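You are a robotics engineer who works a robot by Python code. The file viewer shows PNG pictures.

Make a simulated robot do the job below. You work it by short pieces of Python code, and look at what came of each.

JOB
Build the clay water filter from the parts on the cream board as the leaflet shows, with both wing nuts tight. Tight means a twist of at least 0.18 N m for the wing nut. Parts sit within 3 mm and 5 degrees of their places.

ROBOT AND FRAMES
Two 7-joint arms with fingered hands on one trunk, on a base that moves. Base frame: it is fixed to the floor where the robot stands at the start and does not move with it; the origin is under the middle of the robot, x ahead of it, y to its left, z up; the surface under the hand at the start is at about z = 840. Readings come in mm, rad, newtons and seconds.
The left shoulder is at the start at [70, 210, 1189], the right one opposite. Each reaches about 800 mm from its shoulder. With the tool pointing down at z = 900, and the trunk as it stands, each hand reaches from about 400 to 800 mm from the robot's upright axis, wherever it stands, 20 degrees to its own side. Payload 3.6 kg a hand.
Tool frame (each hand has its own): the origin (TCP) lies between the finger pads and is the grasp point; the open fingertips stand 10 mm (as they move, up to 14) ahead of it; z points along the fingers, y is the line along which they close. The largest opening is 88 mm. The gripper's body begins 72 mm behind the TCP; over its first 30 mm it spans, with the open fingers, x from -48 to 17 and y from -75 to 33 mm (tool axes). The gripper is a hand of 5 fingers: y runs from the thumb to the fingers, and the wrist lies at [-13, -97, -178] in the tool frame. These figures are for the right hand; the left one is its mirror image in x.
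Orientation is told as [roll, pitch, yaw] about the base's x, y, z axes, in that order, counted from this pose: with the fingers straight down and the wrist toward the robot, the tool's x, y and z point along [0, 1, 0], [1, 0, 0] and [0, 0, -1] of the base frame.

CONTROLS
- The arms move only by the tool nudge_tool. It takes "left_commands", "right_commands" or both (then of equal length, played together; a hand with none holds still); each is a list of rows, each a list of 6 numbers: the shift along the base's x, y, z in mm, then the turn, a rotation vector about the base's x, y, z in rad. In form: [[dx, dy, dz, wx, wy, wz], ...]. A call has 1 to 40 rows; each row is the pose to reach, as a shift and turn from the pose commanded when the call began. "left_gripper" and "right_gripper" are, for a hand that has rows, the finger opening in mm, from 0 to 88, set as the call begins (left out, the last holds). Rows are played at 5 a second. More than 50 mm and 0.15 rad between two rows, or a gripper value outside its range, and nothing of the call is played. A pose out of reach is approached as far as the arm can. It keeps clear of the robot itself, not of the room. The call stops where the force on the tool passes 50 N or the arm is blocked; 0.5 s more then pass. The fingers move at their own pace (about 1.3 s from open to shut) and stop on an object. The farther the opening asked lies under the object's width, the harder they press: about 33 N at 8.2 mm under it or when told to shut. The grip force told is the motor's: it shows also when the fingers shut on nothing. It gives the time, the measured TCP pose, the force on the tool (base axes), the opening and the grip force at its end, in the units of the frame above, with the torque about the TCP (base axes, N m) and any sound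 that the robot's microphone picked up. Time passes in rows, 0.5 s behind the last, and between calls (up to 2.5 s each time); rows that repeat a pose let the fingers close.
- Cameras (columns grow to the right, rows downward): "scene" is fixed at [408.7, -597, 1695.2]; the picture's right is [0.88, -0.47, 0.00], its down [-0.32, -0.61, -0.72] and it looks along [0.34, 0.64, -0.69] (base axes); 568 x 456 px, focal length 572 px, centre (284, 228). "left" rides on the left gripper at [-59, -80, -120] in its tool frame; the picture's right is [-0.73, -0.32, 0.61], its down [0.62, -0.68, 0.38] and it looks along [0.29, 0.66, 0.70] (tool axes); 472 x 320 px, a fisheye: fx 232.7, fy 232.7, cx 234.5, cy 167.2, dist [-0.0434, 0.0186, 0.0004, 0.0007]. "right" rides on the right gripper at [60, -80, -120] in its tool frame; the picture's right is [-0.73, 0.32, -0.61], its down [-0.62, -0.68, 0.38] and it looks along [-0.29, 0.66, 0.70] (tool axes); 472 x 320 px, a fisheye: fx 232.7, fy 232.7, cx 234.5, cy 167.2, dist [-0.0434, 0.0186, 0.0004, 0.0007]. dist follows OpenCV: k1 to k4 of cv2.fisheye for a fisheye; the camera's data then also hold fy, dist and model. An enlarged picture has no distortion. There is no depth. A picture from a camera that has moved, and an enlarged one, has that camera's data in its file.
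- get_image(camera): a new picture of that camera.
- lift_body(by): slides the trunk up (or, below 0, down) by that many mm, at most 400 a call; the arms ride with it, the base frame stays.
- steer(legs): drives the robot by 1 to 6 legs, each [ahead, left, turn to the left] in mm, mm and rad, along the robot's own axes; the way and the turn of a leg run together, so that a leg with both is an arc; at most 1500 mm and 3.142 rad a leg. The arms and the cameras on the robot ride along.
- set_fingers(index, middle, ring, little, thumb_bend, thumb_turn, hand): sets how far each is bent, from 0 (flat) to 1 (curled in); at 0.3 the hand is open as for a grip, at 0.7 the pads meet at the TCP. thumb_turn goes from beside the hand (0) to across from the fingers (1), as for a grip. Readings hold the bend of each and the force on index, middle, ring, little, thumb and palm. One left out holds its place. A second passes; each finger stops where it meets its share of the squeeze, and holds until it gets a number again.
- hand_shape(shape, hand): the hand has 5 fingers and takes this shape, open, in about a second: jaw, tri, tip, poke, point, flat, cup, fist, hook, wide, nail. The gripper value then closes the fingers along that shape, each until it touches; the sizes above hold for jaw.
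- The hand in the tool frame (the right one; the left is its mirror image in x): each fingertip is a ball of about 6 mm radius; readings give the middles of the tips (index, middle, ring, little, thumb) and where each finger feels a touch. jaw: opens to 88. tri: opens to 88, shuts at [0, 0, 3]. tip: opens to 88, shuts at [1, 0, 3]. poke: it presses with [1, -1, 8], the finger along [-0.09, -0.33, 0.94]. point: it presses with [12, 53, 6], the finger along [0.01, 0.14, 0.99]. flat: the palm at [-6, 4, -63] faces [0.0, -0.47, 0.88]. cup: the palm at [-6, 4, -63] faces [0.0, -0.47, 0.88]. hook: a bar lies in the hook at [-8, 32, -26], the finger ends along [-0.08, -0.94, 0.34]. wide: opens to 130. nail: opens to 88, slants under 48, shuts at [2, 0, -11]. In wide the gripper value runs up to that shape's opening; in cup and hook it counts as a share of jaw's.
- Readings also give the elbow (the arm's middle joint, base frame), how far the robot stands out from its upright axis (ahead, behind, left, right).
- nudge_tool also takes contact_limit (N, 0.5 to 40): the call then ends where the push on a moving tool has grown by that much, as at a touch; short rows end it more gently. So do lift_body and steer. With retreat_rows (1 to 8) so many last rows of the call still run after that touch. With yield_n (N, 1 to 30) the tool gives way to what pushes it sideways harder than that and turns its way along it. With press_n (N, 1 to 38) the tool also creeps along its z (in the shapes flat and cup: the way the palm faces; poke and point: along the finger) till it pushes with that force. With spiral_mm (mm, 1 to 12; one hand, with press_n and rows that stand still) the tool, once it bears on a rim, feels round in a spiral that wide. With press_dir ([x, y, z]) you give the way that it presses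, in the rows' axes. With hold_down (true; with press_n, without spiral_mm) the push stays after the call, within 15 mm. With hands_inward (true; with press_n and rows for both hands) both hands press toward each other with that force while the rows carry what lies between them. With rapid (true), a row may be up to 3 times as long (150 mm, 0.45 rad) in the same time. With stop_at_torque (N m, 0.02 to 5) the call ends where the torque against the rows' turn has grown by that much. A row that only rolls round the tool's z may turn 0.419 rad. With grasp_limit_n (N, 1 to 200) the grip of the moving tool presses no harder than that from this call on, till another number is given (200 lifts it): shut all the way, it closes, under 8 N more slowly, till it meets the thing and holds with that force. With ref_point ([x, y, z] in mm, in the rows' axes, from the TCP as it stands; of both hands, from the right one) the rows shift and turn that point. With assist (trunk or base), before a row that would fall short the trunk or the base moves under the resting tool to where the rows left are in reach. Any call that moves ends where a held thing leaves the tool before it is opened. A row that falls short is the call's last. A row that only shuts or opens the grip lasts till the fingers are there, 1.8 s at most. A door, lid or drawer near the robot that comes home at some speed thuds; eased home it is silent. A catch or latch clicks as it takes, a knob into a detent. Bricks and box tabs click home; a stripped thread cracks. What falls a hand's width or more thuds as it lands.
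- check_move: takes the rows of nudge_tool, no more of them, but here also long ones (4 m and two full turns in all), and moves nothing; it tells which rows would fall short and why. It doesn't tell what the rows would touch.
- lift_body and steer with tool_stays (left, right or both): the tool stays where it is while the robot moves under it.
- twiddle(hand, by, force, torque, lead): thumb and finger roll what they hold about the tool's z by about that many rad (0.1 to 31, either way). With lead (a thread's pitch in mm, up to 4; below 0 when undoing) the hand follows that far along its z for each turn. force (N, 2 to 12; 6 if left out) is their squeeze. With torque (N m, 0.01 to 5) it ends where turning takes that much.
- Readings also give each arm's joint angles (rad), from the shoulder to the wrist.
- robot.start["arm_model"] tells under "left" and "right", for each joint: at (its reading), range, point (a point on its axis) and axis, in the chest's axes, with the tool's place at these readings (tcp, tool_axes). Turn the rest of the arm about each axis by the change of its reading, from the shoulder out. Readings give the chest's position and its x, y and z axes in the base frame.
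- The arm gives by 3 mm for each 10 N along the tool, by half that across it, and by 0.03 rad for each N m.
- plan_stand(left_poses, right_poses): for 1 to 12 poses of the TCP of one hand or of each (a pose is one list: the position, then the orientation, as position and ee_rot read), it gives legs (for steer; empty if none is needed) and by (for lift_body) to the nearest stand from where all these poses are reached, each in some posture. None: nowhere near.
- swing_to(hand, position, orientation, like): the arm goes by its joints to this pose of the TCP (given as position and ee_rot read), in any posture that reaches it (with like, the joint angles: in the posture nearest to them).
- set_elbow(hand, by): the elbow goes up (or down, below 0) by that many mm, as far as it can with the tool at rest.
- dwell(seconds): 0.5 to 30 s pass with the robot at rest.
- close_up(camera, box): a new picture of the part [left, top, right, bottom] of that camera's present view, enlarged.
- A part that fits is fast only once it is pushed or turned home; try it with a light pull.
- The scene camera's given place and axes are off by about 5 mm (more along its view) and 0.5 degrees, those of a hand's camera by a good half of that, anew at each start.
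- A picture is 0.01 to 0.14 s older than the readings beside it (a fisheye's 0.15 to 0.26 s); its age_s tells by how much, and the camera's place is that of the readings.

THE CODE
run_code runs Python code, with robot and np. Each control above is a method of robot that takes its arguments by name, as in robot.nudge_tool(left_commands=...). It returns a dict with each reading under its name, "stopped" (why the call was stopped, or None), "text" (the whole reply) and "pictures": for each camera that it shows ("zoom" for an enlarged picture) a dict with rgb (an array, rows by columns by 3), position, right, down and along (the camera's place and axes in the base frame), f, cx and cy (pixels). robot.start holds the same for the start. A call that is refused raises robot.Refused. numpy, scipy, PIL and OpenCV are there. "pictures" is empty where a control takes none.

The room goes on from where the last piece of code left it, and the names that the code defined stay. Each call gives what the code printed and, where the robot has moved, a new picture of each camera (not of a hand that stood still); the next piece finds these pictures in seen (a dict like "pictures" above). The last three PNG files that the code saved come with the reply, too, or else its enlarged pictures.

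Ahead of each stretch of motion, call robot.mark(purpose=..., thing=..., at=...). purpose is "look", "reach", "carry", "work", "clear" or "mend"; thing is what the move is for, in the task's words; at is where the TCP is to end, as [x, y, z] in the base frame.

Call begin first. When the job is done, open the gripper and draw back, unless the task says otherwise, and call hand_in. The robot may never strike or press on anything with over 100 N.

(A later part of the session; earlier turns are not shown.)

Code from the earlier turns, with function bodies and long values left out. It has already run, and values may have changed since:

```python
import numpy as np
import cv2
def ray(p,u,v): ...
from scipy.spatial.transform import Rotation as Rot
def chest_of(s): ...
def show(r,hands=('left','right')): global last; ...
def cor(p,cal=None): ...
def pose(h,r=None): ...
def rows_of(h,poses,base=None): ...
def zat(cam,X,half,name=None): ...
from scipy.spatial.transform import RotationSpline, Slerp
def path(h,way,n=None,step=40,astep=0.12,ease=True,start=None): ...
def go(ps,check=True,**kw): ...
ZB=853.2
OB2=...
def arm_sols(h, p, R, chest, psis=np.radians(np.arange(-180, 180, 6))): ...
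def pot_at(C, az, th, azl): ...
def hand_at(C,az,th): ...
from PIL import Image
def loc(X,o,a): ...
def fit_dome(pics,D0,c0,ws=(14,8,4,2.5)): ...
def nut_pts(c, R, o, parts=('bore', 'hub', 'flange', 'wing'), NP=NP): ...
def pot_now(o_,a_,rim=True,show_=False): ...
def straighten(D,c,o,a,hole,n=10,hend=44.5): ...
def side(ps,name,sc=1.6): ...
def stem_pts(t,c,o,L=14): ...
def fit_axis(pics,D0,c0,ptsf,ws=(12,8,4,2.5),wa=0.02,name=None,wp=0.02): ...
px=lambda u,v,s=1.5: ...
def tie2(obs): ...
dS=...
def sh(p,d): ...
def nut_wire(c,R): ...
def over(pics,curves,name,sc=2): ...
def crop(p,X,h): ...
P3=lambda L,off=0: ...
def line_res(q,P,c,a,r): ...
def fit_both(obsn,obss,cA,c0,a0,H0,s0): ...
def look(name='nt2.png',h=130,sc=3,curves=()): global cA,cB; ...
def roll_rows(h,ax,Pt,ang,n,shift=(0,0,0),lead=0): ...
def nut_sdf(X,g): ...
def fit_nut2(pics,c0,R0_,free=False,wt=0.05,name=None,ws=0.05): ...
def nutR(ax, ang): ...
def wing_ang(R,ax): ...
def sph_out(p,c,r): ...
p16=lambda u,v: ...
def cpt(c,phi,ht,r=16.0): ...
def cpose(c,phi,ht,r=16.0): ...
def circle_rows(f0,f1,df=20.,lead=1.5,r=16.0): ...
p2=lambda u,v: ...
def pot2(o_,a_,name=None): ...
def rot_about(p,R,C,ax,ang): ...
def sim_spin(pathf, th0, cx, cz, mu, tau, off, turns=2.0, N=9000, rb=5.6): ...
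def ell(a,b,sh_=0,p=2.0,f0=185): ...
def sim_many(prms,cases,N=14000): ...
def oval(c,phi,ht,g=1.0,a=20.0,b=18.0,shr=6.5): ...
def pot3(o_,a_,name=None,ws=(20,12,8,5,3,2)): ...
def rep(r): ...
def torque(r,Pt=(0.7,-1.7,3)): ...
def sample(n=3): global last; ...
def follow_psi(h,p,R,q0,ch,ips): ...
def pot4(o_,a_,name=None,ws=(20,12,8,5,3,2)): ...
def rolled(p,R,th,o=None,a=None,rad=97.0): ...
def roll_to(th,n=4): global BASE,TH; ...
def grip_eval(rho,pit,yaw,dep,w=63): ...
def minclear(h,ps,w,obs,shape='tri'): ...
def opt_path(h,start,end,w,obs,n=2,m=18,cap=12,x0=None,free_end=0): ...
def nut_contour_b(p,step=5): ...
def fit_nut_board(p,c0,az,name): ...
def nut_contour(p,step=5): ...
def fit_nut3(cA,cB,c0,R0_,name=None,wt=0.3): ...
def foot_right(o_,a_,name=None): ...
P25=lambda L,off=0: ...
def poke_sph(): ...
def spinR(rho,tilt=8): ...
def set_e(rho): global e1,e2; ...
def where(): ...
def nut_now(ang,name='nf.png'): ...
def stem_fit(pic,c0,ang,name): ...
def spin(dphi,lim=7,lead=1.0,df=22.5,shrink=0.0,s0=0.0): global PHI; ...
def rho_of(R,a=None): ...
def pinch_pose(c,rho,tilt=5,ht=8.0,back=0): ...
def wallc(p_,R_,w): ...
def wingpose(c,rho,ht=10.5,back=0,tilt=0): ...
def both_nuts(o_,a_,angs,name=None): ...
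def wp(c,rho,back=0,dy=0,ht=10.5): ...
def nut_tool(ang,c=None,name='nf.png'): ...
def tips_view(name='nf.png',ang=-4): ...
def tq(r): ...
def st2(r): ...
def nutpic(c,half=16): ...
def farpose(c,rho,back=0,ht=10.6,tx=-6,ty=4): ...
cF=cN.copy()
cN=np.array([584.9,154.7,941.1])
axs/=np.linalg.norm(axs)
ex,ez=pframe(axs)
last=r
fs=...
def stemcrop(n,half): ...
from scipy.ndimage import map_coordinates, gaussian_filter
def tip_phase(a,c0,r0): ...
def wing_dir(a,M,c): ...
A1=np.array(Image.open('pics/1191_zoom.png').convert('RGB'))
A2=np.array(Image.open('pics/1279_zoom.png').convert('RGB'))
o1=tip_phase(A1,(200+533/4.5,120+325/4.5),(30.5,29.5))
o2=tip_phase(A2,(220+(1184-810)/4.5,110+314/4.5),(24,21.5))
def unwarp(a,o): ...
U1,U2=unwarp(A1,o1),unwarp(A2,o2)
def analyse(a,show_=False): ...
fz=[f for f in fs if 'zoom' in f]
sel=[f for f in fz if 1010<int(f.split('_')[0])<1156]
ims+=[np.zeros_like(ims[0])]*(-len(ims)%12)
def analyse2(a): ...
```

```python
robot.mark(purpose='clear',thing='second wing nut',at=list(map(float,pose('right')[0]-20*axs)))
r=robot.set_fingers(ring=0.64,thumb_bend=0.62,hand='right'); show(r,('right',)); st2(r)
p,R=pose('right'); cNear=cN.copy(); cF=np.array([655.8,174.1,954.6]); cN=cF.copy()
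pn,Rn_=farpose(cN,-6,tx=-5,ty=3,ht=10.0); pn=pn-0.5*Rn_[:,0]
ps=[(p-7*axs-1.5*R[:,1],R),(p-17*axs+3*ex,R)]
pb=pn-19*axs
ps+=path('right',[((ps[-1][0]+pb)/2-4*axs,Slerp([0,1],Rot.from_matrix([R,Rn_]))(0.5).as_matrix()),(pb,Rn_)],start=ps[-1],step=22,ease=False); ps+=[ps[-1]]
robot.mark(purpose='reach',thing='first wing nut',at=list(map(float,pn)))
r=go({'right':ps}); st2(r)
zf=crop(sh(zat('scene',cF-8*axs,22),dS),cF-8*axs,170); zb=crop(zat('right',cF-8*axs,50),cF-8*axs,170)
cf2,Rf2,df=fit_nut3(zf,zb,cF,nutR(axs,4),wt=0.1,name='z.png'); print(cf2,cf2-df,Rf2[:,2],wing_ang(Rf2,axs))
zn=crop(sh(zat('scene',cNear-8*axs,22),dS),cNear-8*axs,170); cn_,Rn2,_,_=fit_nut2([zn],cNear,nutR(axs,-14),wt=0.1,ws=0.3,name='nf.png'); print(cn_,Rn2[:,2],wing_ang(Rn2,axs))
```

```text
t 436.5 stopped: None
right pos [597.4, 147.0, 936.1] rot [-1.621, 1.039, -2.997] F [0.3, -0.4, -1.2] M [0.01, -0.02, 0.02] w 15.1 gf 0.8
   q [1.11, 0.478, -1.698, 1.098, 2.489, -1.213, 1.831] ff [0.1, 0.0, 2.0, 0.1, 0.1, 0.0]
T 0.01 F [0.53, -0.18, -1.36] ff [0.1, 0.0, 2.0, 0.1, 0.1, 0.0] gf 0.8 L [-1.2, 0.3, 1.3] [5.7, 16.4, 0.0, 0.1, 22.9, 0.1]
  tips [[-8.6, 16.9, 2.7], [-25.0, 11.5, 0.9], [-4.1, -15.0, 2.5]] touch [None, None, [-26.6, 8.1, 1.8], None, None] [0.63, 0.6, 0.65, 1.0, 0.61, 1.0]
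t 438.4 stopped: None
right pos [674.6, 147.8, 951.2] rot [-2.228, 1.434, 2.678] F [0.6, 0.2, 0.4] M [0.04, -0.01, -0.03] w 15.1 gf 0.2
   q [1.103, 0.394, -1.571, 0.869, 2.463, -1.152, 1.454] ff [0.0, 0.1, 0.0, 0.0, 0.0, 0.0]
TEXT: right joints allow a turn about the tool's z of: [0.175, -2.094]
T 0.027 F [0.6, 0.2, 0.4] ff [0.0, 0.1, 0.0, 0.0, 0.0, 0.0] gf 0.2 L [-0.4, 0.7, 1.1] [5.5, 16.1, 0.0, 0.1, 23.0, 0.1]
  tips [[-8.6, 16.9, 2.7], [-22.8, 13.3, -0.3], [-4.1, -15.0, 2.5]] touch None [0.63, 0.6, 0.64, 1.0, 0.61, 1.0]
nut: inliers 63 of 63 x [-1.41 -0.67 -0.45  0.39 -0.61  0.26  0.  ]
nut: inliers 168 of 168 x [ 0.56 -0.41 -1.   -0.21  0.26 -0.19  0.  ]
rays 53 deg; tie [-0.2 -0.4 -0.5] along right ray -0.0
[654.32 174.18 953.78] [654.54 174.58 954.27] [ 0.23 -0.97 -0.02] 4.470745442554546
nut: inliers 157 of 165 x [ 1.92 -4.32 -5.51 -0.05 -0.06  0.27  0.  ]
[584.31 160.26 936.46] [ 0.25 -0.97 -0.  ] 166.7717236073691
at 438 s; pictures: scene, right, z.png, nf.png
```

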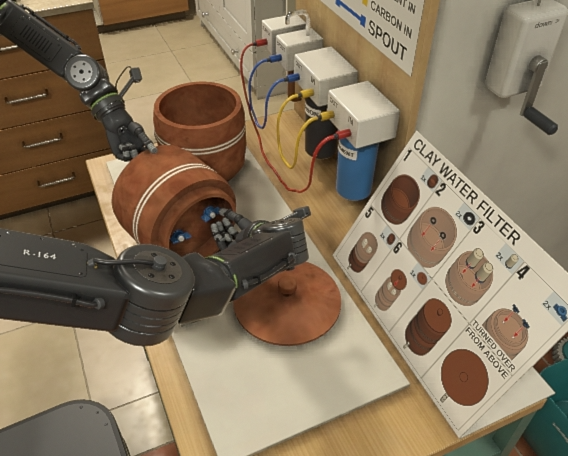

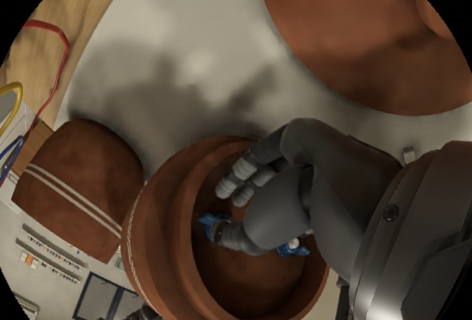

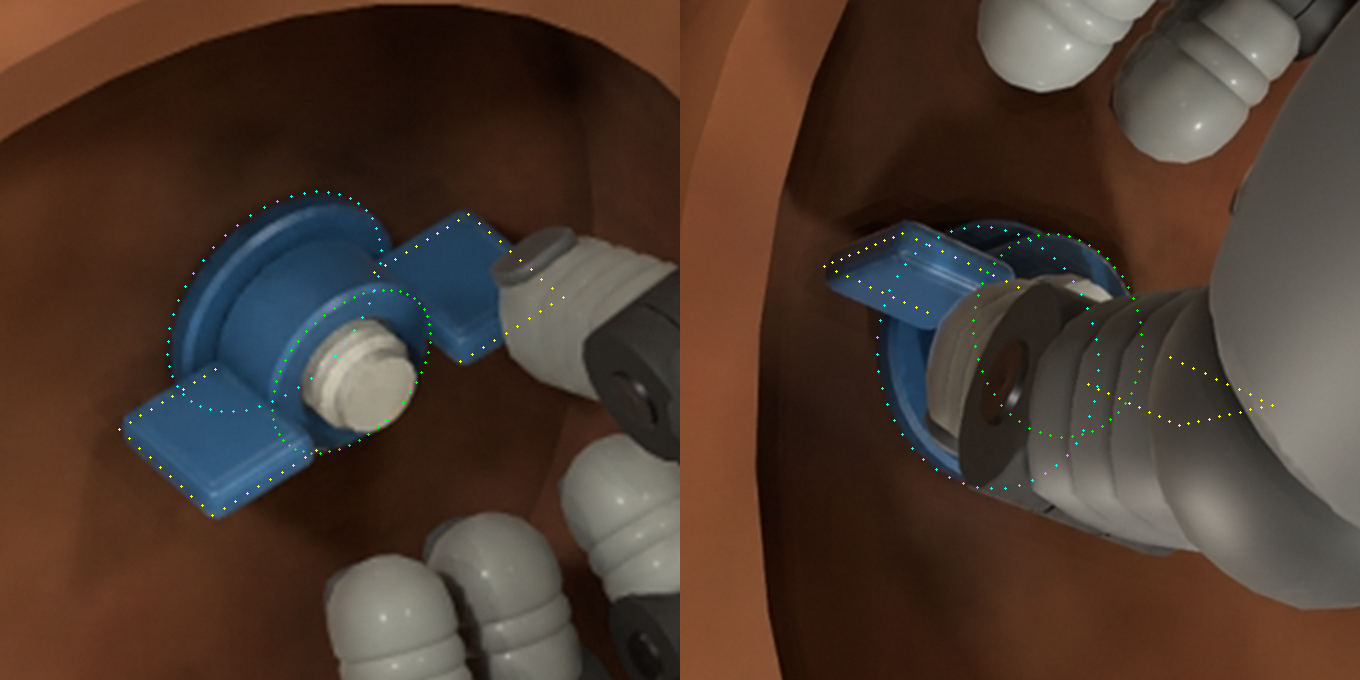

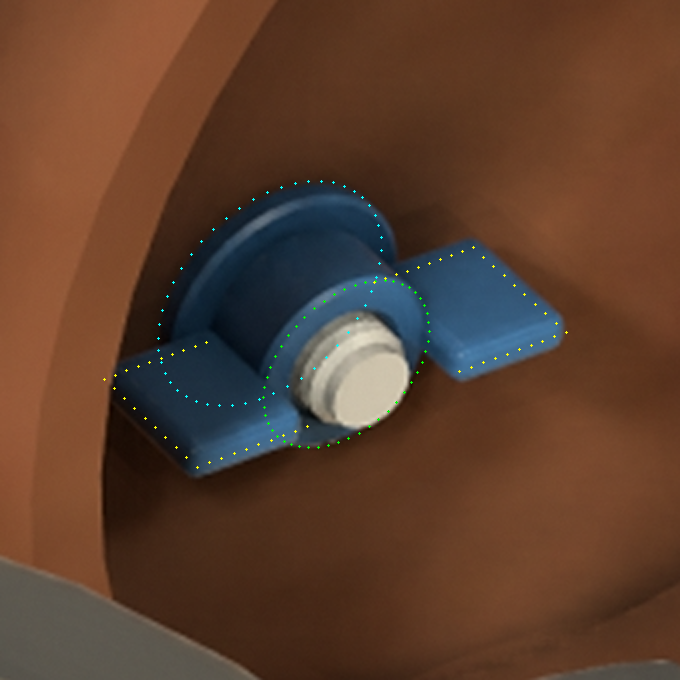

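```python
cN=cF=np.array([654.6,174.4,954.5]); ch=chest_of(last)
for tx,ty in ((-5,3),(-2,3),(-2,6),(0,6),(-5,8)):
    out=[]
    for rho in (-6,-14,-22,-30,-38):
        p_,R_=farpose(cN,rho,tx=tx,ty=ty,ht=10); s=[t for t in arm_sols('right',p_,R_,ch,np.radians(np.arange(-180,0,3))) if t[1][5]<0]; out.append(round(max([t[2] for t in s]+[-1]),2))
    print(tx,ty,out,[round(loc(p_+R_@t,cN,axs)[2],1) for t in np.array([[4.9,13,3],[-9,16.5,3.4],[-22.8,11,0],[-3,-11,2.4]])])
```

```text
-5 3 [np.float64(0.31), np.float64(0.21), np.float64(0.08), -1, -1] [np.float64(-8.0), np.float64(-6.6), np.float64(-9.8), np.float64(-10.3)]
-2 3 [np.float64(0.33), np.float64(0.23), np.float64(0.09), -1, -1] [np.float64(-8.7), np.float64(-7.5), np.float64(-10.3), np.float64(-9.7)]
-2 6 [np.float64(0.39), np.float64(0.3), np.float64(0.18), np.float64(0.04), -1] [np.float64(-9.6), np.float64(-7.6), np.float64(-9.7), np.float64(-10.2)]
0 6 [np.float64(0.42), np.float64(0.32), np.float64(0.19), np.float64(0.03), -1] [np.float64(-10.0), np.float64(-8.2), np.float64(-10.1), np.float64(-9.8)]
-5 8 [np.float64(0.41), np.float64(0.33), np.float64(0.23), np.float64(0.11), -1] [np.float64(-9.5), np.float64(-6.9), np.float64(-8.8), np.float64(-11.1)]
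at 438 s; pictures: none, as the robot has not moved
```

```python
pn,Rn_=farpose(cN,-8,tx=-3,ty=8,ht=9.8); pn=pn+0.0*Rn_[:,0]
ps=path('right',[(pn-8*axs,Rn_),(pn,Rn_)],n=4); ps+=[ps[-1]]
r=go({'right':ps},contact_limit=4.5); st2(r); tips_view(ang=4); n0=nutpic(cN)
```

```text
t 439.7 stopped: None
right pos [668.1, 165.0, 953.4] rot [-1.809, 1.421, 3.015] F [0.3, -0.4, -0.8] M [-0.02, 0.0, 0.03] w 15.1 gf 0.1
   q [1.124, 0.447, -1.611, 1.052, 2.414, -0.988, 1.637] ff [0.1, 1.0, 0.0, 0.1, 0.0, 0.0]
TEXT: right joints allow a turn about the tool's z of: [0.349, -2.443]
T -0.013 F [0.3, -0.4, -0.8] ff [0.1, 1.0, 0.0, 0.1, 0.0, 0.0] gf 0.1 L [-1.3, 1.1, 1.9] [5.5, 16.1, 0.0, 0.0, 23.1, 0.0]
  tips [[-8.6, 16.9, 2.7], [-22.8, 13.3, -0.3], [-4.1, -15.0, 2.5]] touch [None, [-13.4, 15.0, 10.3], None, None, None] [0.63, 0.6, 0.64, 1.0, 0.61, 1.0]
nut: inliers 59 of 82 x [-0.17 -0.1   0.09  0.17 -0.57  0.08  0.  ]
wing 4.2 rho -8.4 nut [654.46 174.28 954.39] ring [-13.51 -10.92  -8.97] thumb [  9.14  14.46 -10.22] [0.63, 0.6, 0.64, 1.0, 0.61, 1.0]
at 440 s; pictures: scene, right, nf.png
```

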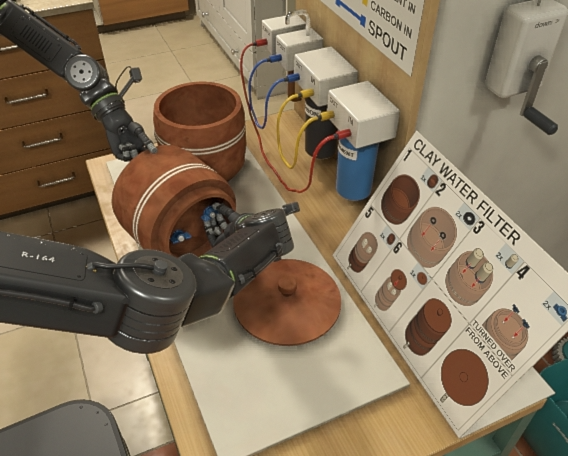

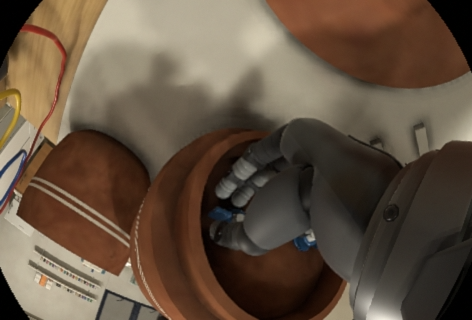

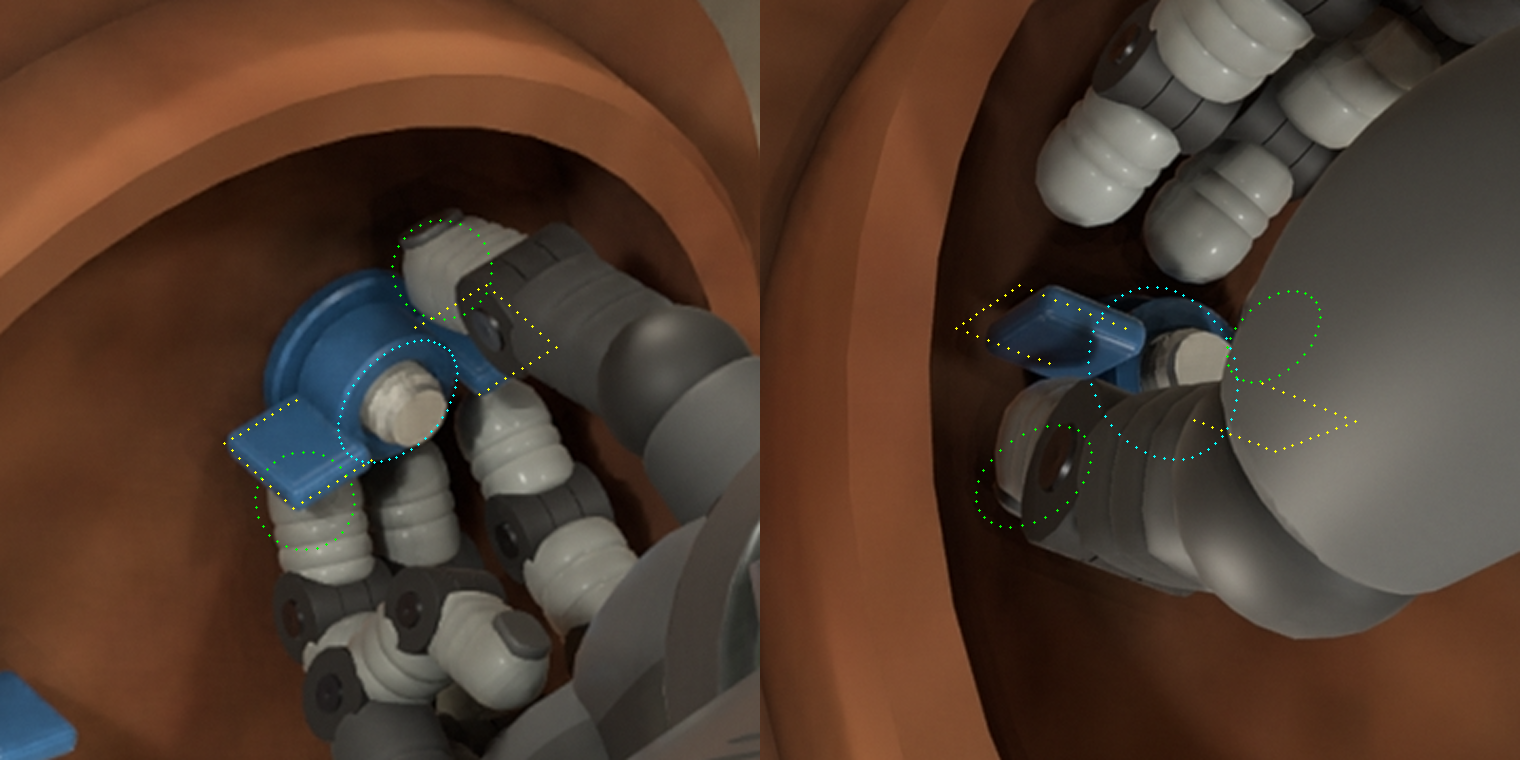

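```python
p,R=pose('right'); Pq=tuple((cN-10*axs-p)@R)
rows=roll_rows('right',axs,Pq,np.radians(13),3,shift=1.5*R[:,0]-0.8*axs)
robot.mark(purpose='work',thing='first wing nut',at=list(map(float,p)))
r=robot.nudge_tool(right_commands=rows); show(r,('right',)); st2(r)
r=robot.set_fingers(ring=0.79,thumb_bend=0.80,hand='right'); show(r,()); st2(r)
r=robot.dwell(seconds=0.5); last=r; st2(r); n1=nutpic(cN); side([n0,n1],'z.png',1.4)
```

```text
t 440.8 stopped: None
right pos [669.1, 164.2, 952.2] rot [-1.571, 1.2, -3.038] F [0.7, -0.5, -0.5] M [0.03, 0.02, 0.02] w 15.2 gf 0.1
   q [1.15, 0.356, -1.635, 0.881, 2.452, -1.182, 1.775] ff [0.0, 0.0, 0.1, 0.0, 0.1, 0.0]
TEXT: right joints allow a turn about the tool's z of: [0.175, -2.618]
T -0.016 F [0.7, -0.5, -0.5] ff [0.0, 0.0, 0.1, 0.0, 0.1, 0.0] gf 0.1 L [-1.5, -0.1, 1.0] [5.5, 16.1, 0.0, 0.0, 23.0, 0.1]
  tips [[-8.6, 16.9, 2.7], [-22.8, 13.3, -0.3], [-4.1, -15.0, 2.5]] touch None [0.63, 0.6, 0.64, 1.0, 0.61, 1.0]
t 441.6 stopped: None
T 0.244 F [-0.27, -0.42, 1.06] ff [0.0, 0.0, 0.0, 0.0, 0.0, 0.0] gf 0.1 L [1.0, 0.3, 1.3] [5.5, 16.1, 0.1, 0.0, 22.9, 0.0]
  tips [[-8.6, 16.9, 2.7], [-21.7, 11.6, -0.3], [-4.2, -11.1, 3.2]] touch None [0.63, 0.6, 0.65, 1.0, 0.67, 1.0]
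T 0.262 F [-1.96, -0.55, 2.93] ff [0.0, 0.1, 0.0, 0.1, 0.0, 0.0] gf 0.0 L [0.9, 0.3, 1.3] [5.5, 16.1, 0.0, 0.1, 22.9, 0.0]
  tips [[-8.6, 16.9, 2.7], [-22.2, 11.3, 0.0], [-4.8, -11.5, 2.5]] touch None [0.63, 0.6, 0.66, 1.0, 0.67, 1.0]
at 442 s; pictures: scene, right, z.png
```

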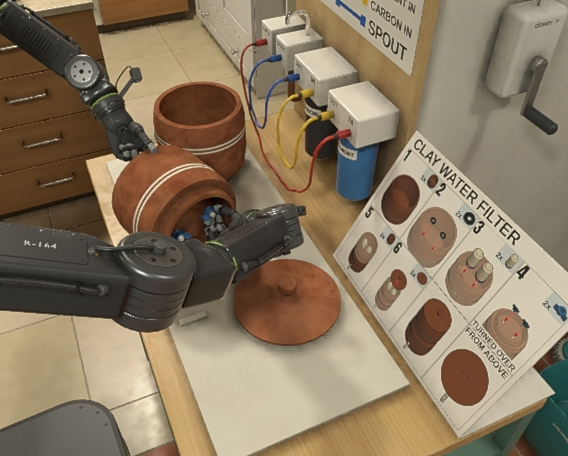

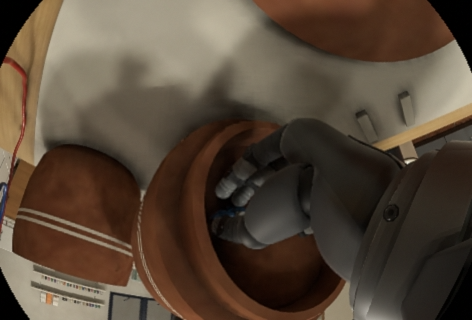

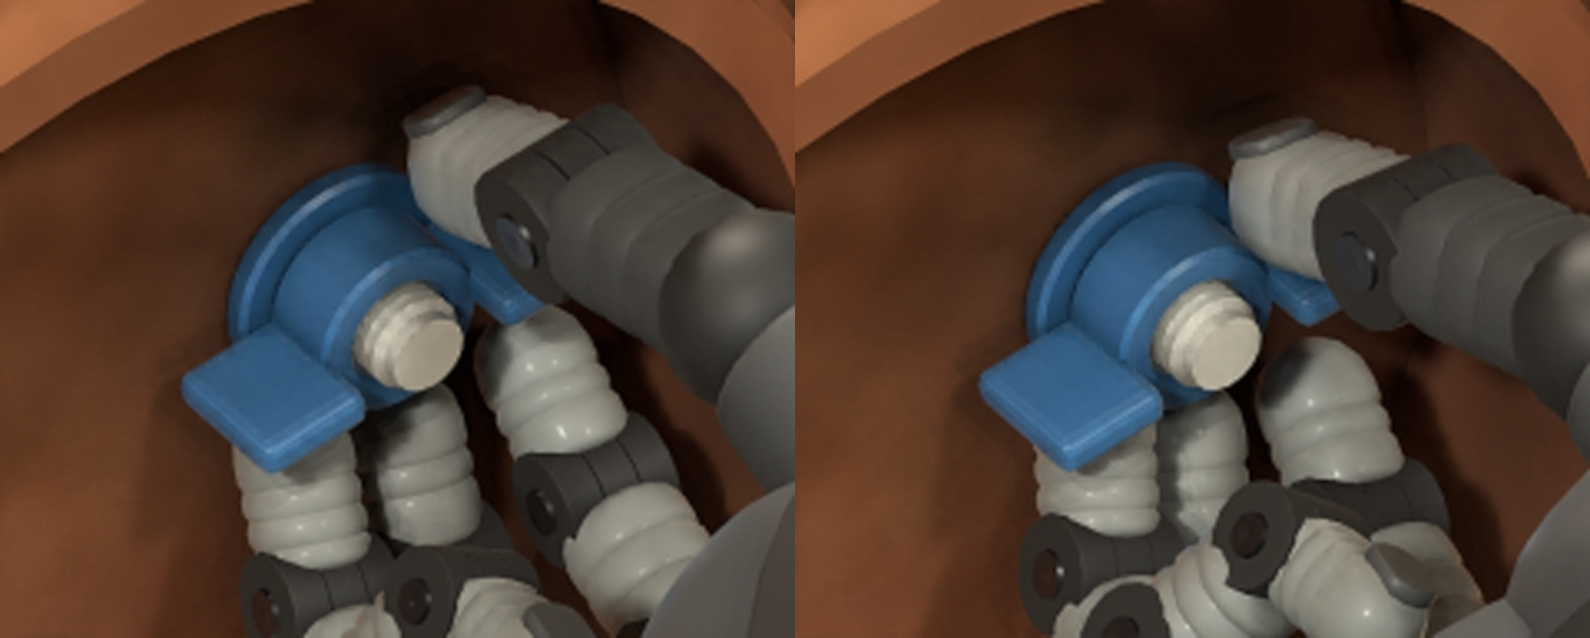

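```python
r=robot.set_fingers(ring=0.83,thumb_bend=0.83,hand='right'); show(r,()); st2(r)
r=robot.dwell(seconds=0.5); last=r; st2(r); n2=nutpic(cN); side([n1,n2],'z.png',1.4)
```

```text
t 443.0 stopped: None
T 0.238 F [-2.25, -0.68, 2.33] ff [0.0, 0.0, 0.1, 0.0, 0.0, 0.0] gf 0.0 L [1.8, 0.6, 1.7] [5.6, 15.8, 0.0, 0.0, 22.7, 0.0]
  tips [[-8.6, 16.9, 2.7], [-20.9, 10.4, -0.1], [-5.0, -10.0, 2.0]] touch None [0.63, 0.6, 0.66, 1.0, 0.67, 1.0]
T 0.275 F [-3.01, -0.23, 2.99] ff [0.1, 0.1, 0.0, 0.0, 0.0, 0.0] gf 0.1 L [1.7, 0.8, 1.8] [5.6, 15.8, 0.0, 0.0, 22.8, 0.0]
  tips [[-8.6, 16.9, 2.7], [-20.9, 10.4, -0.1], [-5.0, -10.0, 2.0]] touch None [0.63, 0.6, 0.66, 1.0, 0.67, 1.0]
at 444 s; pictures: scene, z.png
```

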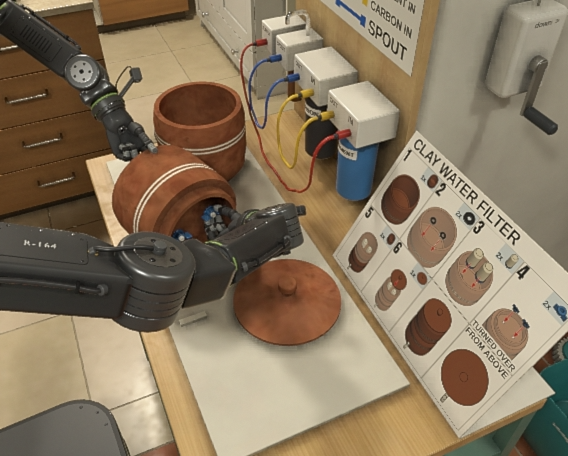

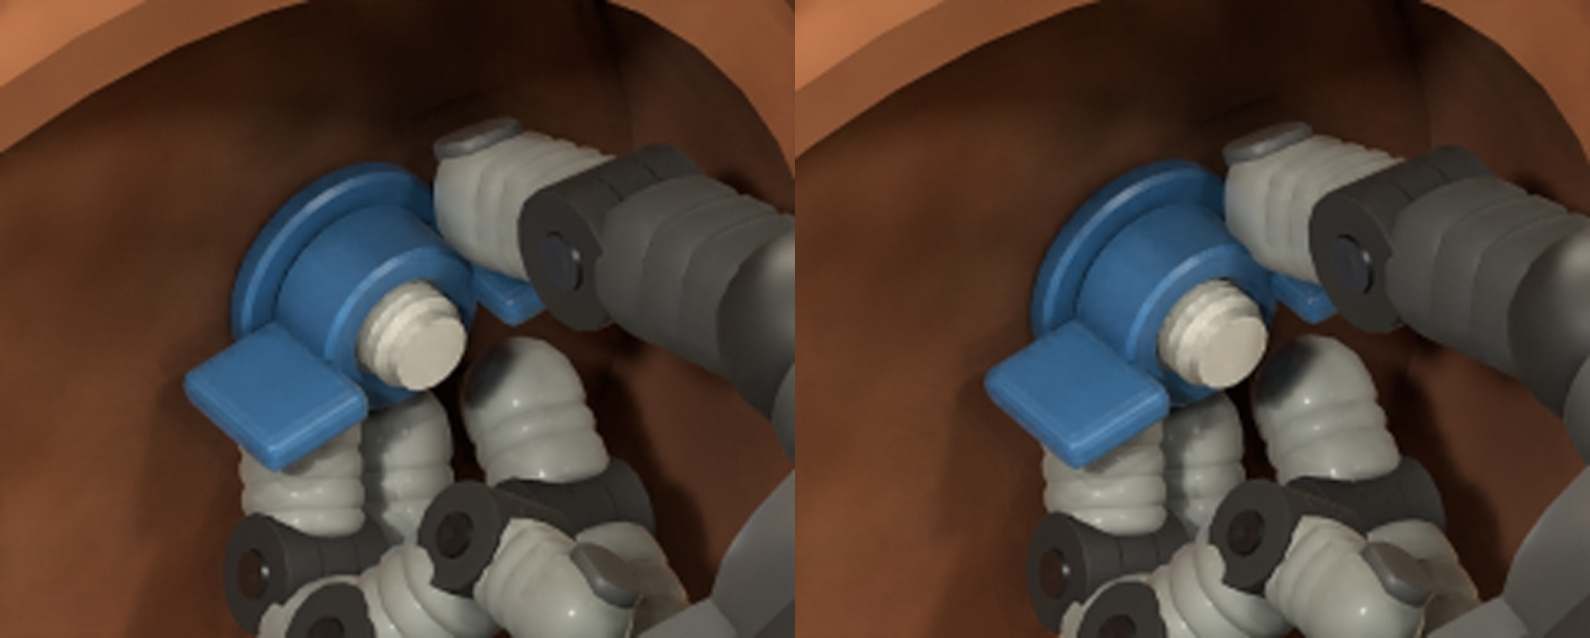

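```python
p,R=pose('right'); Pq=tuple((cN-10*axs-p)@R)
rows=roll_rows('right',axs,Pq,np.radians(8),4,shift=-0.6*R[:,0])
print(robot.check_move(right_commands=rows)['text'])
r=robot.nudge_tool(right_commands=rows,stop_at_torque=0.1); show(r,('right',)); st2(r)
r=robot.dwell(seconds=0.5); last=r; st2(r); n3=nutpic(cN); side([n2,n3],'z.png',1.4)
```

```text
every row is in reach
right fingertips at the last pose, as now bent (base frame): [[665.0, 166.0, 935.0], [652.0, 164.0, 939.0], [644.0, 161.0, 950.0], [652.0, 105.0, 972.0], [668.0, 165.0, 961.0]]
t 445.0 stopped: stopped in row 4 (right hand): the torque grew by the amount asked; the commanded pose is now the measured one
right pos [668.6, 165.2, 949.9] rot [-1.531, 1.096, -3.001] F [0.9, 0.7, -0.3] M [0.05, -0.34, -0.04] w 11.5 gf 0.0
   q [1.155, 0.305, -1.639, 0.782, 2.466, -1.283, 1.834] ff [0.0, 0.1, 0.0, 0.0, 0.1, 0.1]
TEXT: right joints allow a turn about the tool's z of: [0.0, -2.793] | stopped in row 4 (right hand): the torque grew by the amount asked; the commanded pose is now the measured one
T 0.343 F [0.9, 0.7, -0.3] ff [0.0, 0.1, 0.0, 0.0, 0.1, 0.1] gf 0.0 L [0.3, 0.5, 2.9] [5.8, 16.2, 0.0, 0.0, 23.3, 0.0]
  tips [[-8.6, 16.9, 2.7], [-25.1, 11.1, -0.1], [-5.9, -10.2, 2.5]] touch None [0.63, 0.6, 0.66, 1.0, 0.67, 1.0]
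T 0.326 F [0.69, 1.2, 0.29] ff [0.1, 0.0, 0.0, 0.1, 0.0, 0.0] gf 0.2 L [-0.5, 0.2, 1.4] [5.7, 16.0, 0.0, 0.0, 23.4, 0.0]
  tips [[-8.6, 16.9, 2.7], [-25.0, 11.0, -1.1], [-4.5, -10.9, 2.3]] touch None [0.63, 0.6, 0.66, 1.0, 0.67, 1.0]
at 446 s; pictures: scene, right, left, z.png
```

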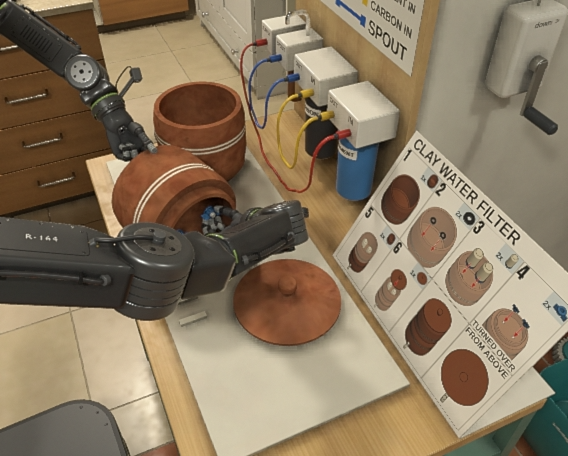

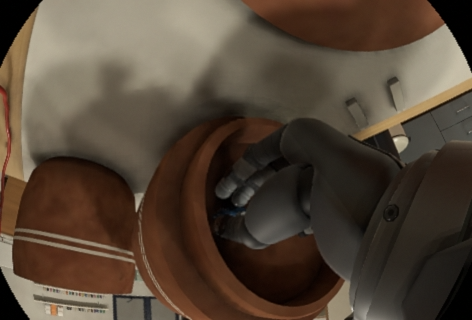

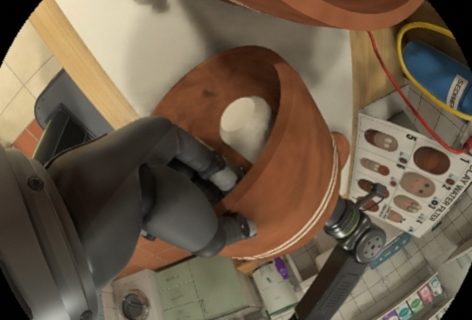

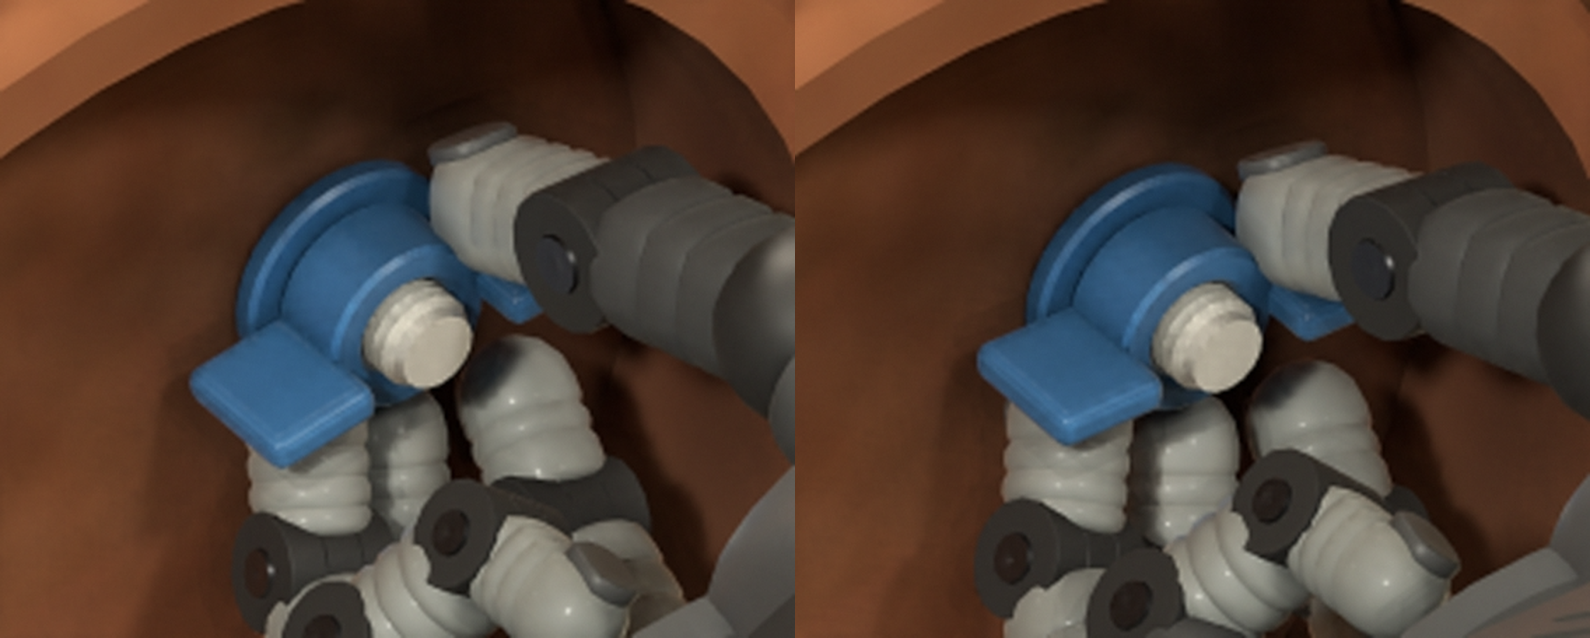

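```python
p,R=pose('right'); robot.mark(purpose='clear',thing='first wing nut',at=list(map(float,p-45*axs)))
r=robot.set_fingers(ring=0.6,thumb_bend=0.6,hand='right'); show(r,('right',)); st2(r)
p,R=pose('right'); R2_=Rot.from_rotvec(-axs*np.radians(14)).as_matrix()@R
ps=[(p-7*axs,R),(p-18*axs-2*ex,R),(p-32*axs-8*ex+3*ez,Slerp([0,1],Rot.from_matrix([R,R2_]))(0.5).as_matrix()),(p-48*axs-16*ex+8*ez,R2_)]
r=go({'right':ps+[ps[-1]]}); st2(r)
N2=both_nuts(np.array([628.7,134.7,948.]),axs,(167,175))
zs=zat('scene',np.array([850,400,1050]),130); side([zs],'zs.png',2)
```

```text
t 446.4 stopped: None
right pos [668.4, 164.3, 950.2] rot [-1.525, 1.084, -2.995] F [1.1, 0.5, 0.4] M [0.01, -0.01, 0.03] w 17.3 gf 0.0
   q [1.155, 0.3, -1.641, 0.775, 2.468, -1.293, 1.843] ff [0.0, 0.1, 0.0, 0.0, 0.0, 0.0]
T 0.016 F [-0.1, 0.44, 0.37] ff [0.0, 0.1, 0.0, 0.0, 0.0, 0.0] gf 0.0 L [-1.0, -0.1, 0.7] [5.7, 16.2, 0.0, 0.0, 23.5, 0.0]
  tips [[-8.6, 16.9, 2.7], [-22.9, 16.9, 0.3], [-4.4, -17.0, 1.9]] touch None [0.63, 0.6, 0.6, 1.0, 0.6, 1.0]
t 447.8 stopped: None
right pos [666.2, 113.4, 958.9] rot [-1.623, 1.327, -3.091] F [-0.1, -0.6, 0.3] M [0.03, 0.05, -0.04] w 17.3 gf 0.2
   q [1.126, 0.529, -1.578, 1.04, 2.4, -1.131, 1.682] ff [0.0, 0.1, 0.0, 0.1, 0.1, 0.0]
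TEXT: right joints allow a turn about the tool's z of: [0.349, -2.443]
T -0.041 F [-0.1, -0.6, 0.3] ff [0.0, 0.1, 0.0, 0.1, 0.1, 0.0] gf 0.2 L [-0.3, -0.2, 2.2] [5.7, 16.0, 0.1, 0.0, 23.3, 0.0]
  tips [[-8.6, 16.9, 2.7], [-22.9, 16.9, 0.3], [-4.4, -17.0, 1.9]] touch None [0.63, 0.6, 0.6, 1.0, 0.6, 1.0]
nut: inliers 6 of 6 x [0. 0. 0. 0. 0. 0. 0.]
nut: inliers 160 of 166 x [-2.69  4.87 -6.37  0.04  0.09  0.03  0.  ]
rays 56 deg; tie [-0.1 -0.3 -0.4] along right ray 2.1
   -> [583.48 156.01 939.83] [ 0.25 -0.97 -0.  ] 167.0
nut: inliers 130 of 131 x [ 5.61  0.49  2.31  0.3   0.01 -0.37  0.  ]
nut: inliers 187 of 188 x [-4.88  1.33 -5.45 -0.3   0.31 -0.15  0.  ]
rays 48 deg; tie [-1.5 -1.9 -2.4] along right ray -0.1
   -> [652.01 169.49 954.71] [ 0.24 -0.97  0.  ] 173.7
at 448 s; pictures: scene, right, left, zs.png
```

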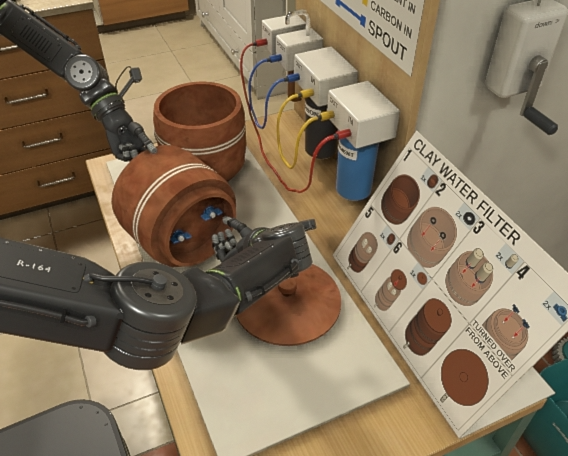

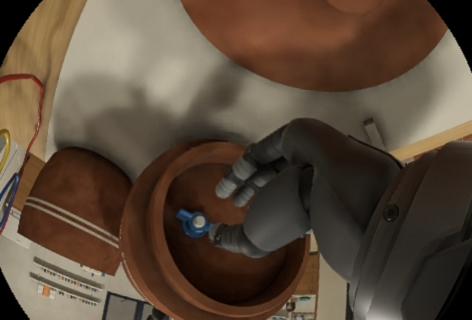

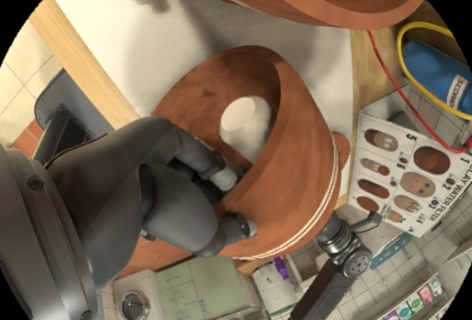

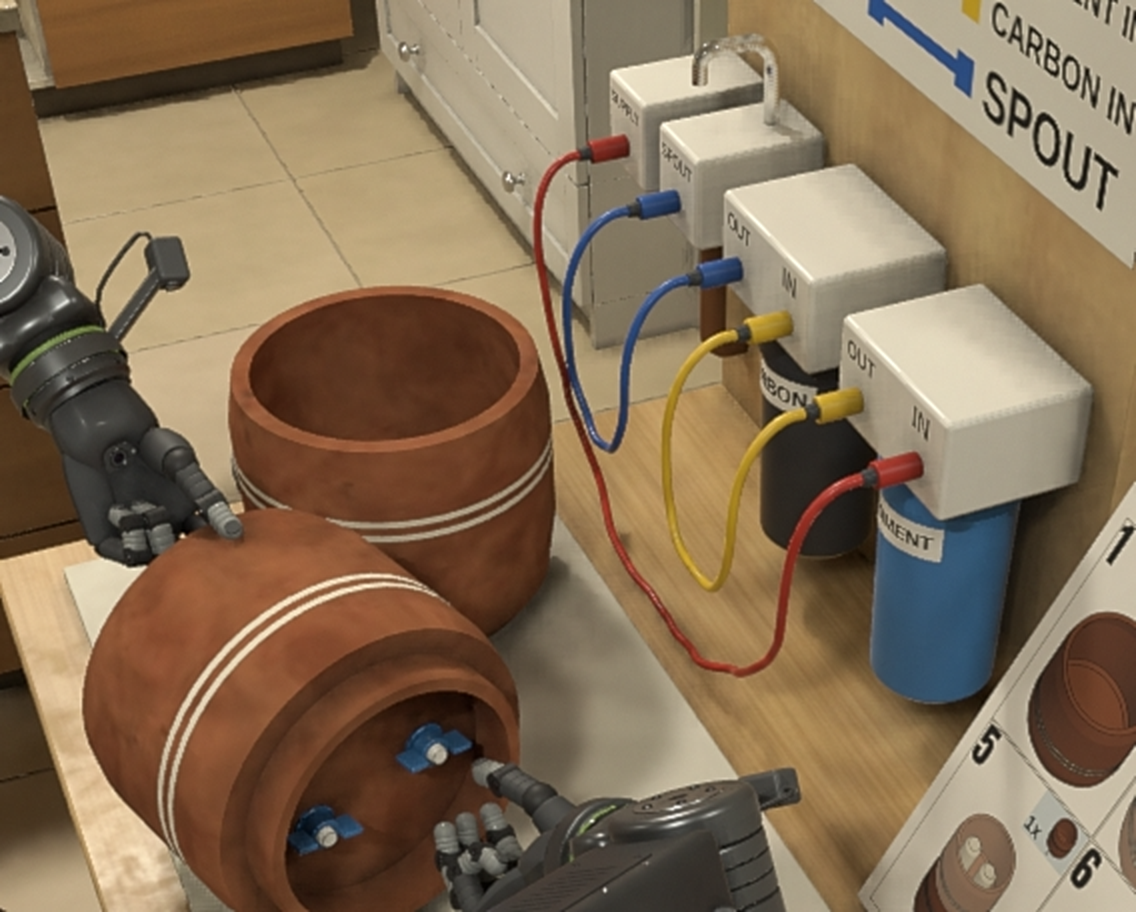

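```python
q=cor(zs)
def atz(u,v,z): c,d=ray(q,u/2,v/2); return c+d*(z-c[2])/d[2]
def atx(u,v,x): c,d=ray(q,u/2,v/2); return c+d*(x-c[0])/d[0]
b1,b2=atz(722,385,840),atz(762,425,840); print('panel base',b1,b2)
xp=b1[0]
for nm,(bk,fr) in {'sediment':((1092,385),(945,428)),'sed2':((978,285),(845,318)),'carbon':((853,165),(726,192)),'spout':((822,140),(697,165)),'supply':((735,55),(612,72))}.items():
    B_=atx(*bk,xp); F_=atz(*fr,B_[2]); print(nm,B_.round(0),F_.round(0))
zt_=B_[2]
for nm,uv in {'red plug':(585,153),'red bend':(540,200),'blue':(635,210),'blue bend':(570,270),'blue2':(695,277),'yellow':(745,335),'yellow2':(812,408),'red2':(870,478)}.items(): print(nm,atz(*uv,zt_-35).round(0))
print('red on table',atz(740,670,845),atz(610,530,845))
```

```text
panel base [1048.35  564.74  840.  ] [1049.18  503.02  840.  ]
sediment [1048.  141. 1081.] [ 954.  143. 1081.]
sed2 [1048.  255. 1084.] [ 960.  260. 1084.]
carbon [1048.  399. 1095.] [ 961.  404. 1095.]
spout [1048.  437. 1095.] [ 962.  444. 1095.]
supply [1048.  554. 1105.] [ 963.  569. 1105.]
red plug [ 927.  537. 1070.]
red bend [ 874.  493. 1070.]
blue [ 922.  453. 1070.]
blue bend [ 854.  405. 1070.]
blue2 [ 917.  362. 1070.]
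yellow [ 913.  291. 1070.]
yellow2 [ 909.  208. 1070.]
red2 [ 903.  136. 1070.]
red on table [896.7  258.76 845.  ] [887.99 432.2  845.  ]
at 448 s; pictures: none, as the robot has not moved
```

```python
HULL=np.array([[77.5,0],[94.6,20.7],[95.2,42],[95.4,58],[95.4,122],[93.5,160]]); azl=0.0
a7=np.array([-0.245,0.9695,0]); az7=np.degrees(np.arctan2(a7[1],a7[0])); o7=np.array([628.0,135.0,948.6])
o_,Rp=pot_at([0,0],az7,90,0); C7=(o7-o_)[:2]; print(C7,o_,az7)
pl,Rl=pose('left'); o_,Rp=pot_at(C7,az7,90,0); gp=Rp.T@(pl-o_); gR=Rp.T@Rl; print(gp,gR.round(3))
LP=np.array([739.2,431.1]); LID=np.array([719.7,-18.])
t_=np.radians(np.arange(0,360,7.5)); PV=np.concatenate([np.stack([r_*np.cos(t_),r_*np.sin(t_),0*t_+h_],1) for r_,h_ in ((79,0),(96.5,21),(100,60),(100,90),(100,120),(96,160))])
def pot_clear(o,Rp):
    X=PV@Rp.T+o; out={n:float(f(X).min()) for n,f in OB2.items() if n not in('back','board')}
    out['back']=float(np.where(X[:,1]<110,850-X[:,0],878-X[:,0]).min()); out['z']=float(X[:,2].min()-ZB); return out
for Cs,azs in (((715,190),20),((720,180),25),((725,175),30),((720,175),35),((705,185),8),((715,195),8)):
    cl=[pot_clear(*pot_at(Cs,az,th,0)) for az,th in ((azs,55),(azs*0.6+3,40),(7.5,20),(7.5,0))]
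    print(Cs,azs,{k:round(min(c[k] for c in cl)) for k in cl[0]},pot_at(Cs,7.5,0,0)[0])
```

```text
[629.51 129.03] [ -1.51   5.97 948.6 ] 104.18215770132349
[-91.4   -1.87 143.72] [[ 0.    1.   -0.01]
 [ 1.   -0.   -0.03]
 [-0.03 -0.01 -1.  ]]
(715, 190) 20 {'lower': 26, 'lid': 21, 'tap': 146, 'bars': 16, 'back': 20, 'z': -1} [638.16 179.88 853.2 ]
(720, 180) 25 {'lower': 29, 'lid': 11, 'tap': 156, 'bars': 14, 'back': 15, 'z': -1} [643.16 169.88 853.2 ]
(725, 175) 30 {'lower': 28, 'lid': 7, 'tap': 162, 'bars': 15, 'back': 10, 'z': -1} [648.16 164.88 853.2 ]
(720, 175) 35 {'lower': 22, 'lid': 8, 'tap': 159, 'bars': 13, 'back': 16, 'z': -1} [643.16 164.88 853.2 ]
(705, 185) 8 {'lower': 39, 'lid': 21, 'tap': 150, 'bars': 13, 'back': 31, 'z': -1} [628.16 174.88 853.2 ]
(715, 195) 8 {'lower': 30, 'lid': 25, 'tap': 141, 'bars': 19, 'back': 21, 'z': -1} [638.16 184.88 853.2 ]
at 448 s; pictures: none, as the robot has not moved
```

```python
CS=np.array([713.,192.]); AZS=14.0; AZF=7.5; TH=55.0; up=np.array([0,0,1.])
def pot_of(hp): p_,R_=hp; Rp=R_@gR.T; return p_-Rp@gp,Rp
raise_=[hand_at(C7,az7,th) for th in (89,86.5,83,79,75,71,67,63.5)]
g0=hand_at(C7,az7,TH); g1=hand_at(CS,AZS,TH)
lift=[(hand_at(C7,az7,th)[0]+up*dz,hand_at(C7,az7,th)[1]) for th,dz in ((60,2),(57.5,7),(55.5,13),(TH,18))]
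n=15; tr=[]
for i in range(1,n+1):
    t=i/n; s=0.5*(t+0.5-0.5*np.cos(np.pi*t)); az=az7+(AZS-az7)*s
    sx=min(1,s*1.0); P_=g0[0]+(g1[0]-g0[0])*np.array([s,s,0])+up*18; tr.append((P_,hand_at(CS,az,TH)[1]))
down=[hand_at(CS,AZS+(AZF-AZS)*(1-th/TH),th) for th in np.arange(TH,-0.1,-5)]
allL=raise_+lift+tr
for hp in allL[::2]+down[::2]:
    c=pot_clear(*pot_of(hp)); print(hp[0].round(0),{k:round(v) for k,v in c.items()},minclear('left',[hp],10,OB2).round(0).ravel())
print(robot.check_move(left_commands=rows_of('left',allL+down))['text'])
```

```text
[ 595.  272. 1042.] {'lower': 30, 'lid': 74, 'tap': 120, 'bars': 40, 'back': 161, 'z': -4} [ 73. 262. 121. 238. 208. 147.]
[ 600.  252. 1053.] {'lower': 38, 'lid': 71, 'tap': 125, 'bars': 36, 'back': 159, 'z': -2} [ 83. 254. 146. 233. 200. 162.]
[ 607.  224. 1065.] {'lower': 48, 'lid': 66, 'tap': 133, 'bars': 31, 'back': 156, 'z': -2} [100. 244. 179. 227. 189. 180.]
[ 615.  195. 1072.] {'lower': 59, 'lid': 60, 'tap': 141, 'bars': 26, 'back': 140, 'z': -2} [121. 232. 212. 220. 178. 194.]
[ 621.  169. 1078.] {'lower': 70, 'lid': 55, 'tap': 150, 'bars': 23, 'back': 129, 'z': 1} [143. 223. 241. 215. 167. 205.]
[ 626.  152. 1089.] {'lower': 77, 'lid': 57, 'tap': 159, 'bars': 28, 'back': 122, 'z': 12} [162. 226. 266. 222. 160. 218.]
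[ 630.  152. 1094.] {'lower': 75, 'lid': 56, 'tap': 159, 'bars': 34, 'back': 118, 'z': 17} [160. 230. 270. 227. 151. 223.]
[ 642.  157. 1094.] {'lower': 67, 'lid': 51, 'tap': 154, 'bars': 44, 'back': 113, 'z': 17} [148. 229. 266. 232. 128. 223.]
[ 658.  163. 1094.] {'lower': 57, 'lid': 45, 'tap': 147, 'bars': 62, 'back': 109, 'z': 17} [136. 229. 261. 238. 101. 223.]
[ 675.  171. 1094.] {'lower': 44, 'lid': 42, 'tap': 142, 'bars': 86, 'back': 85, 'z': 17} [126. 229. 255. 247.  74. 223.]
[ 694.  178. 1094.] {'lower': 30, 'lid': 42, 'tap': 148, 'bars': 116, 'back': 61, 'z': 17} [116. 230. 255. 258.  52. 223.]
[ 711.  185. 1094.] {'lower': 24, 'lid': 46, 'tap': 154, 'bars': 137, 'back': 44, 'z': 17} [114. 232. 259. 269.  19. 223.]
[ 724.  191. 1094.] {'lower': 28, 'lid': 51, 'tap': 153, 'bars': 133, 'back': 31, 'z': 17} [112. 234. 265. 277.  -6. 223.]
[ 734.  195. 1094.] {'lower': 29, 'lid': 53, 'tap': 151, 'bars': 131, 'back': 23, 'z': 17} [114. 236. 272. 282. -22. 223.]
[ 734.  195. 1076.] {'lower': 28, 'lid': 40, 'tap': 148, 'bars': 121, 'back': 23, 'z': -1} [103. 220. 261. 269. -22. 205.]
[ 696.  186. 1074.] {'lower': 33, 'lid': 37, 'tap': 147, 'bars': 100, 'back': 39, 'z': -1} [114. 215. 257. 246.  47. 204.]
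[ 659.  179. 1068.] {'lower': 40, 'lid': 34, 'tap': 146, 'bars': 79, 'back': 58, 'z': -1} [126. 209. 256. 224. 117. 199.]
[ 623.  173. 1055.] {'lower': 47, 'lid': 30, 'tap': 146, 'bars': 57, 'back': 80, 'z': -1} [140. 203. 254. 201. 164. 187.]
[ 589.  170. 1036.] {'lower': 56, 'lid': 27, 'tap': 146, 'bars': 38, 'back': 105, 'z': 0} [155. 195. 250. 178. 206. 170.]
[ 559.  168. 1011.] {'lower': 64, 'lid': 24, 'tap': 146, 'bars': 27, 'back': 131, 'z': 0} [172. 188. 243. 156. 246. 147.]
left hand would fall short: row 24, 25, 26, 27, 28, 29 (row 24: joint 3, 5, 6 at its end (1 is at the shoulder); short by 10.0 mm and 0.105 rad; another posture of the arm reaches the last pose; with assist the robot looks for a place from which the rows are in reach)
left fingertips at the last pose, as now bent (base frame): [[550.0, 161.0, 994.0], [547.0, 176.0, 992.0], [538.0, 189.0, 1051.0], [536.0, 201.0, 1054.0], [533.0, 167.0, 994.0]]
at 448 s; pictures: scene
```

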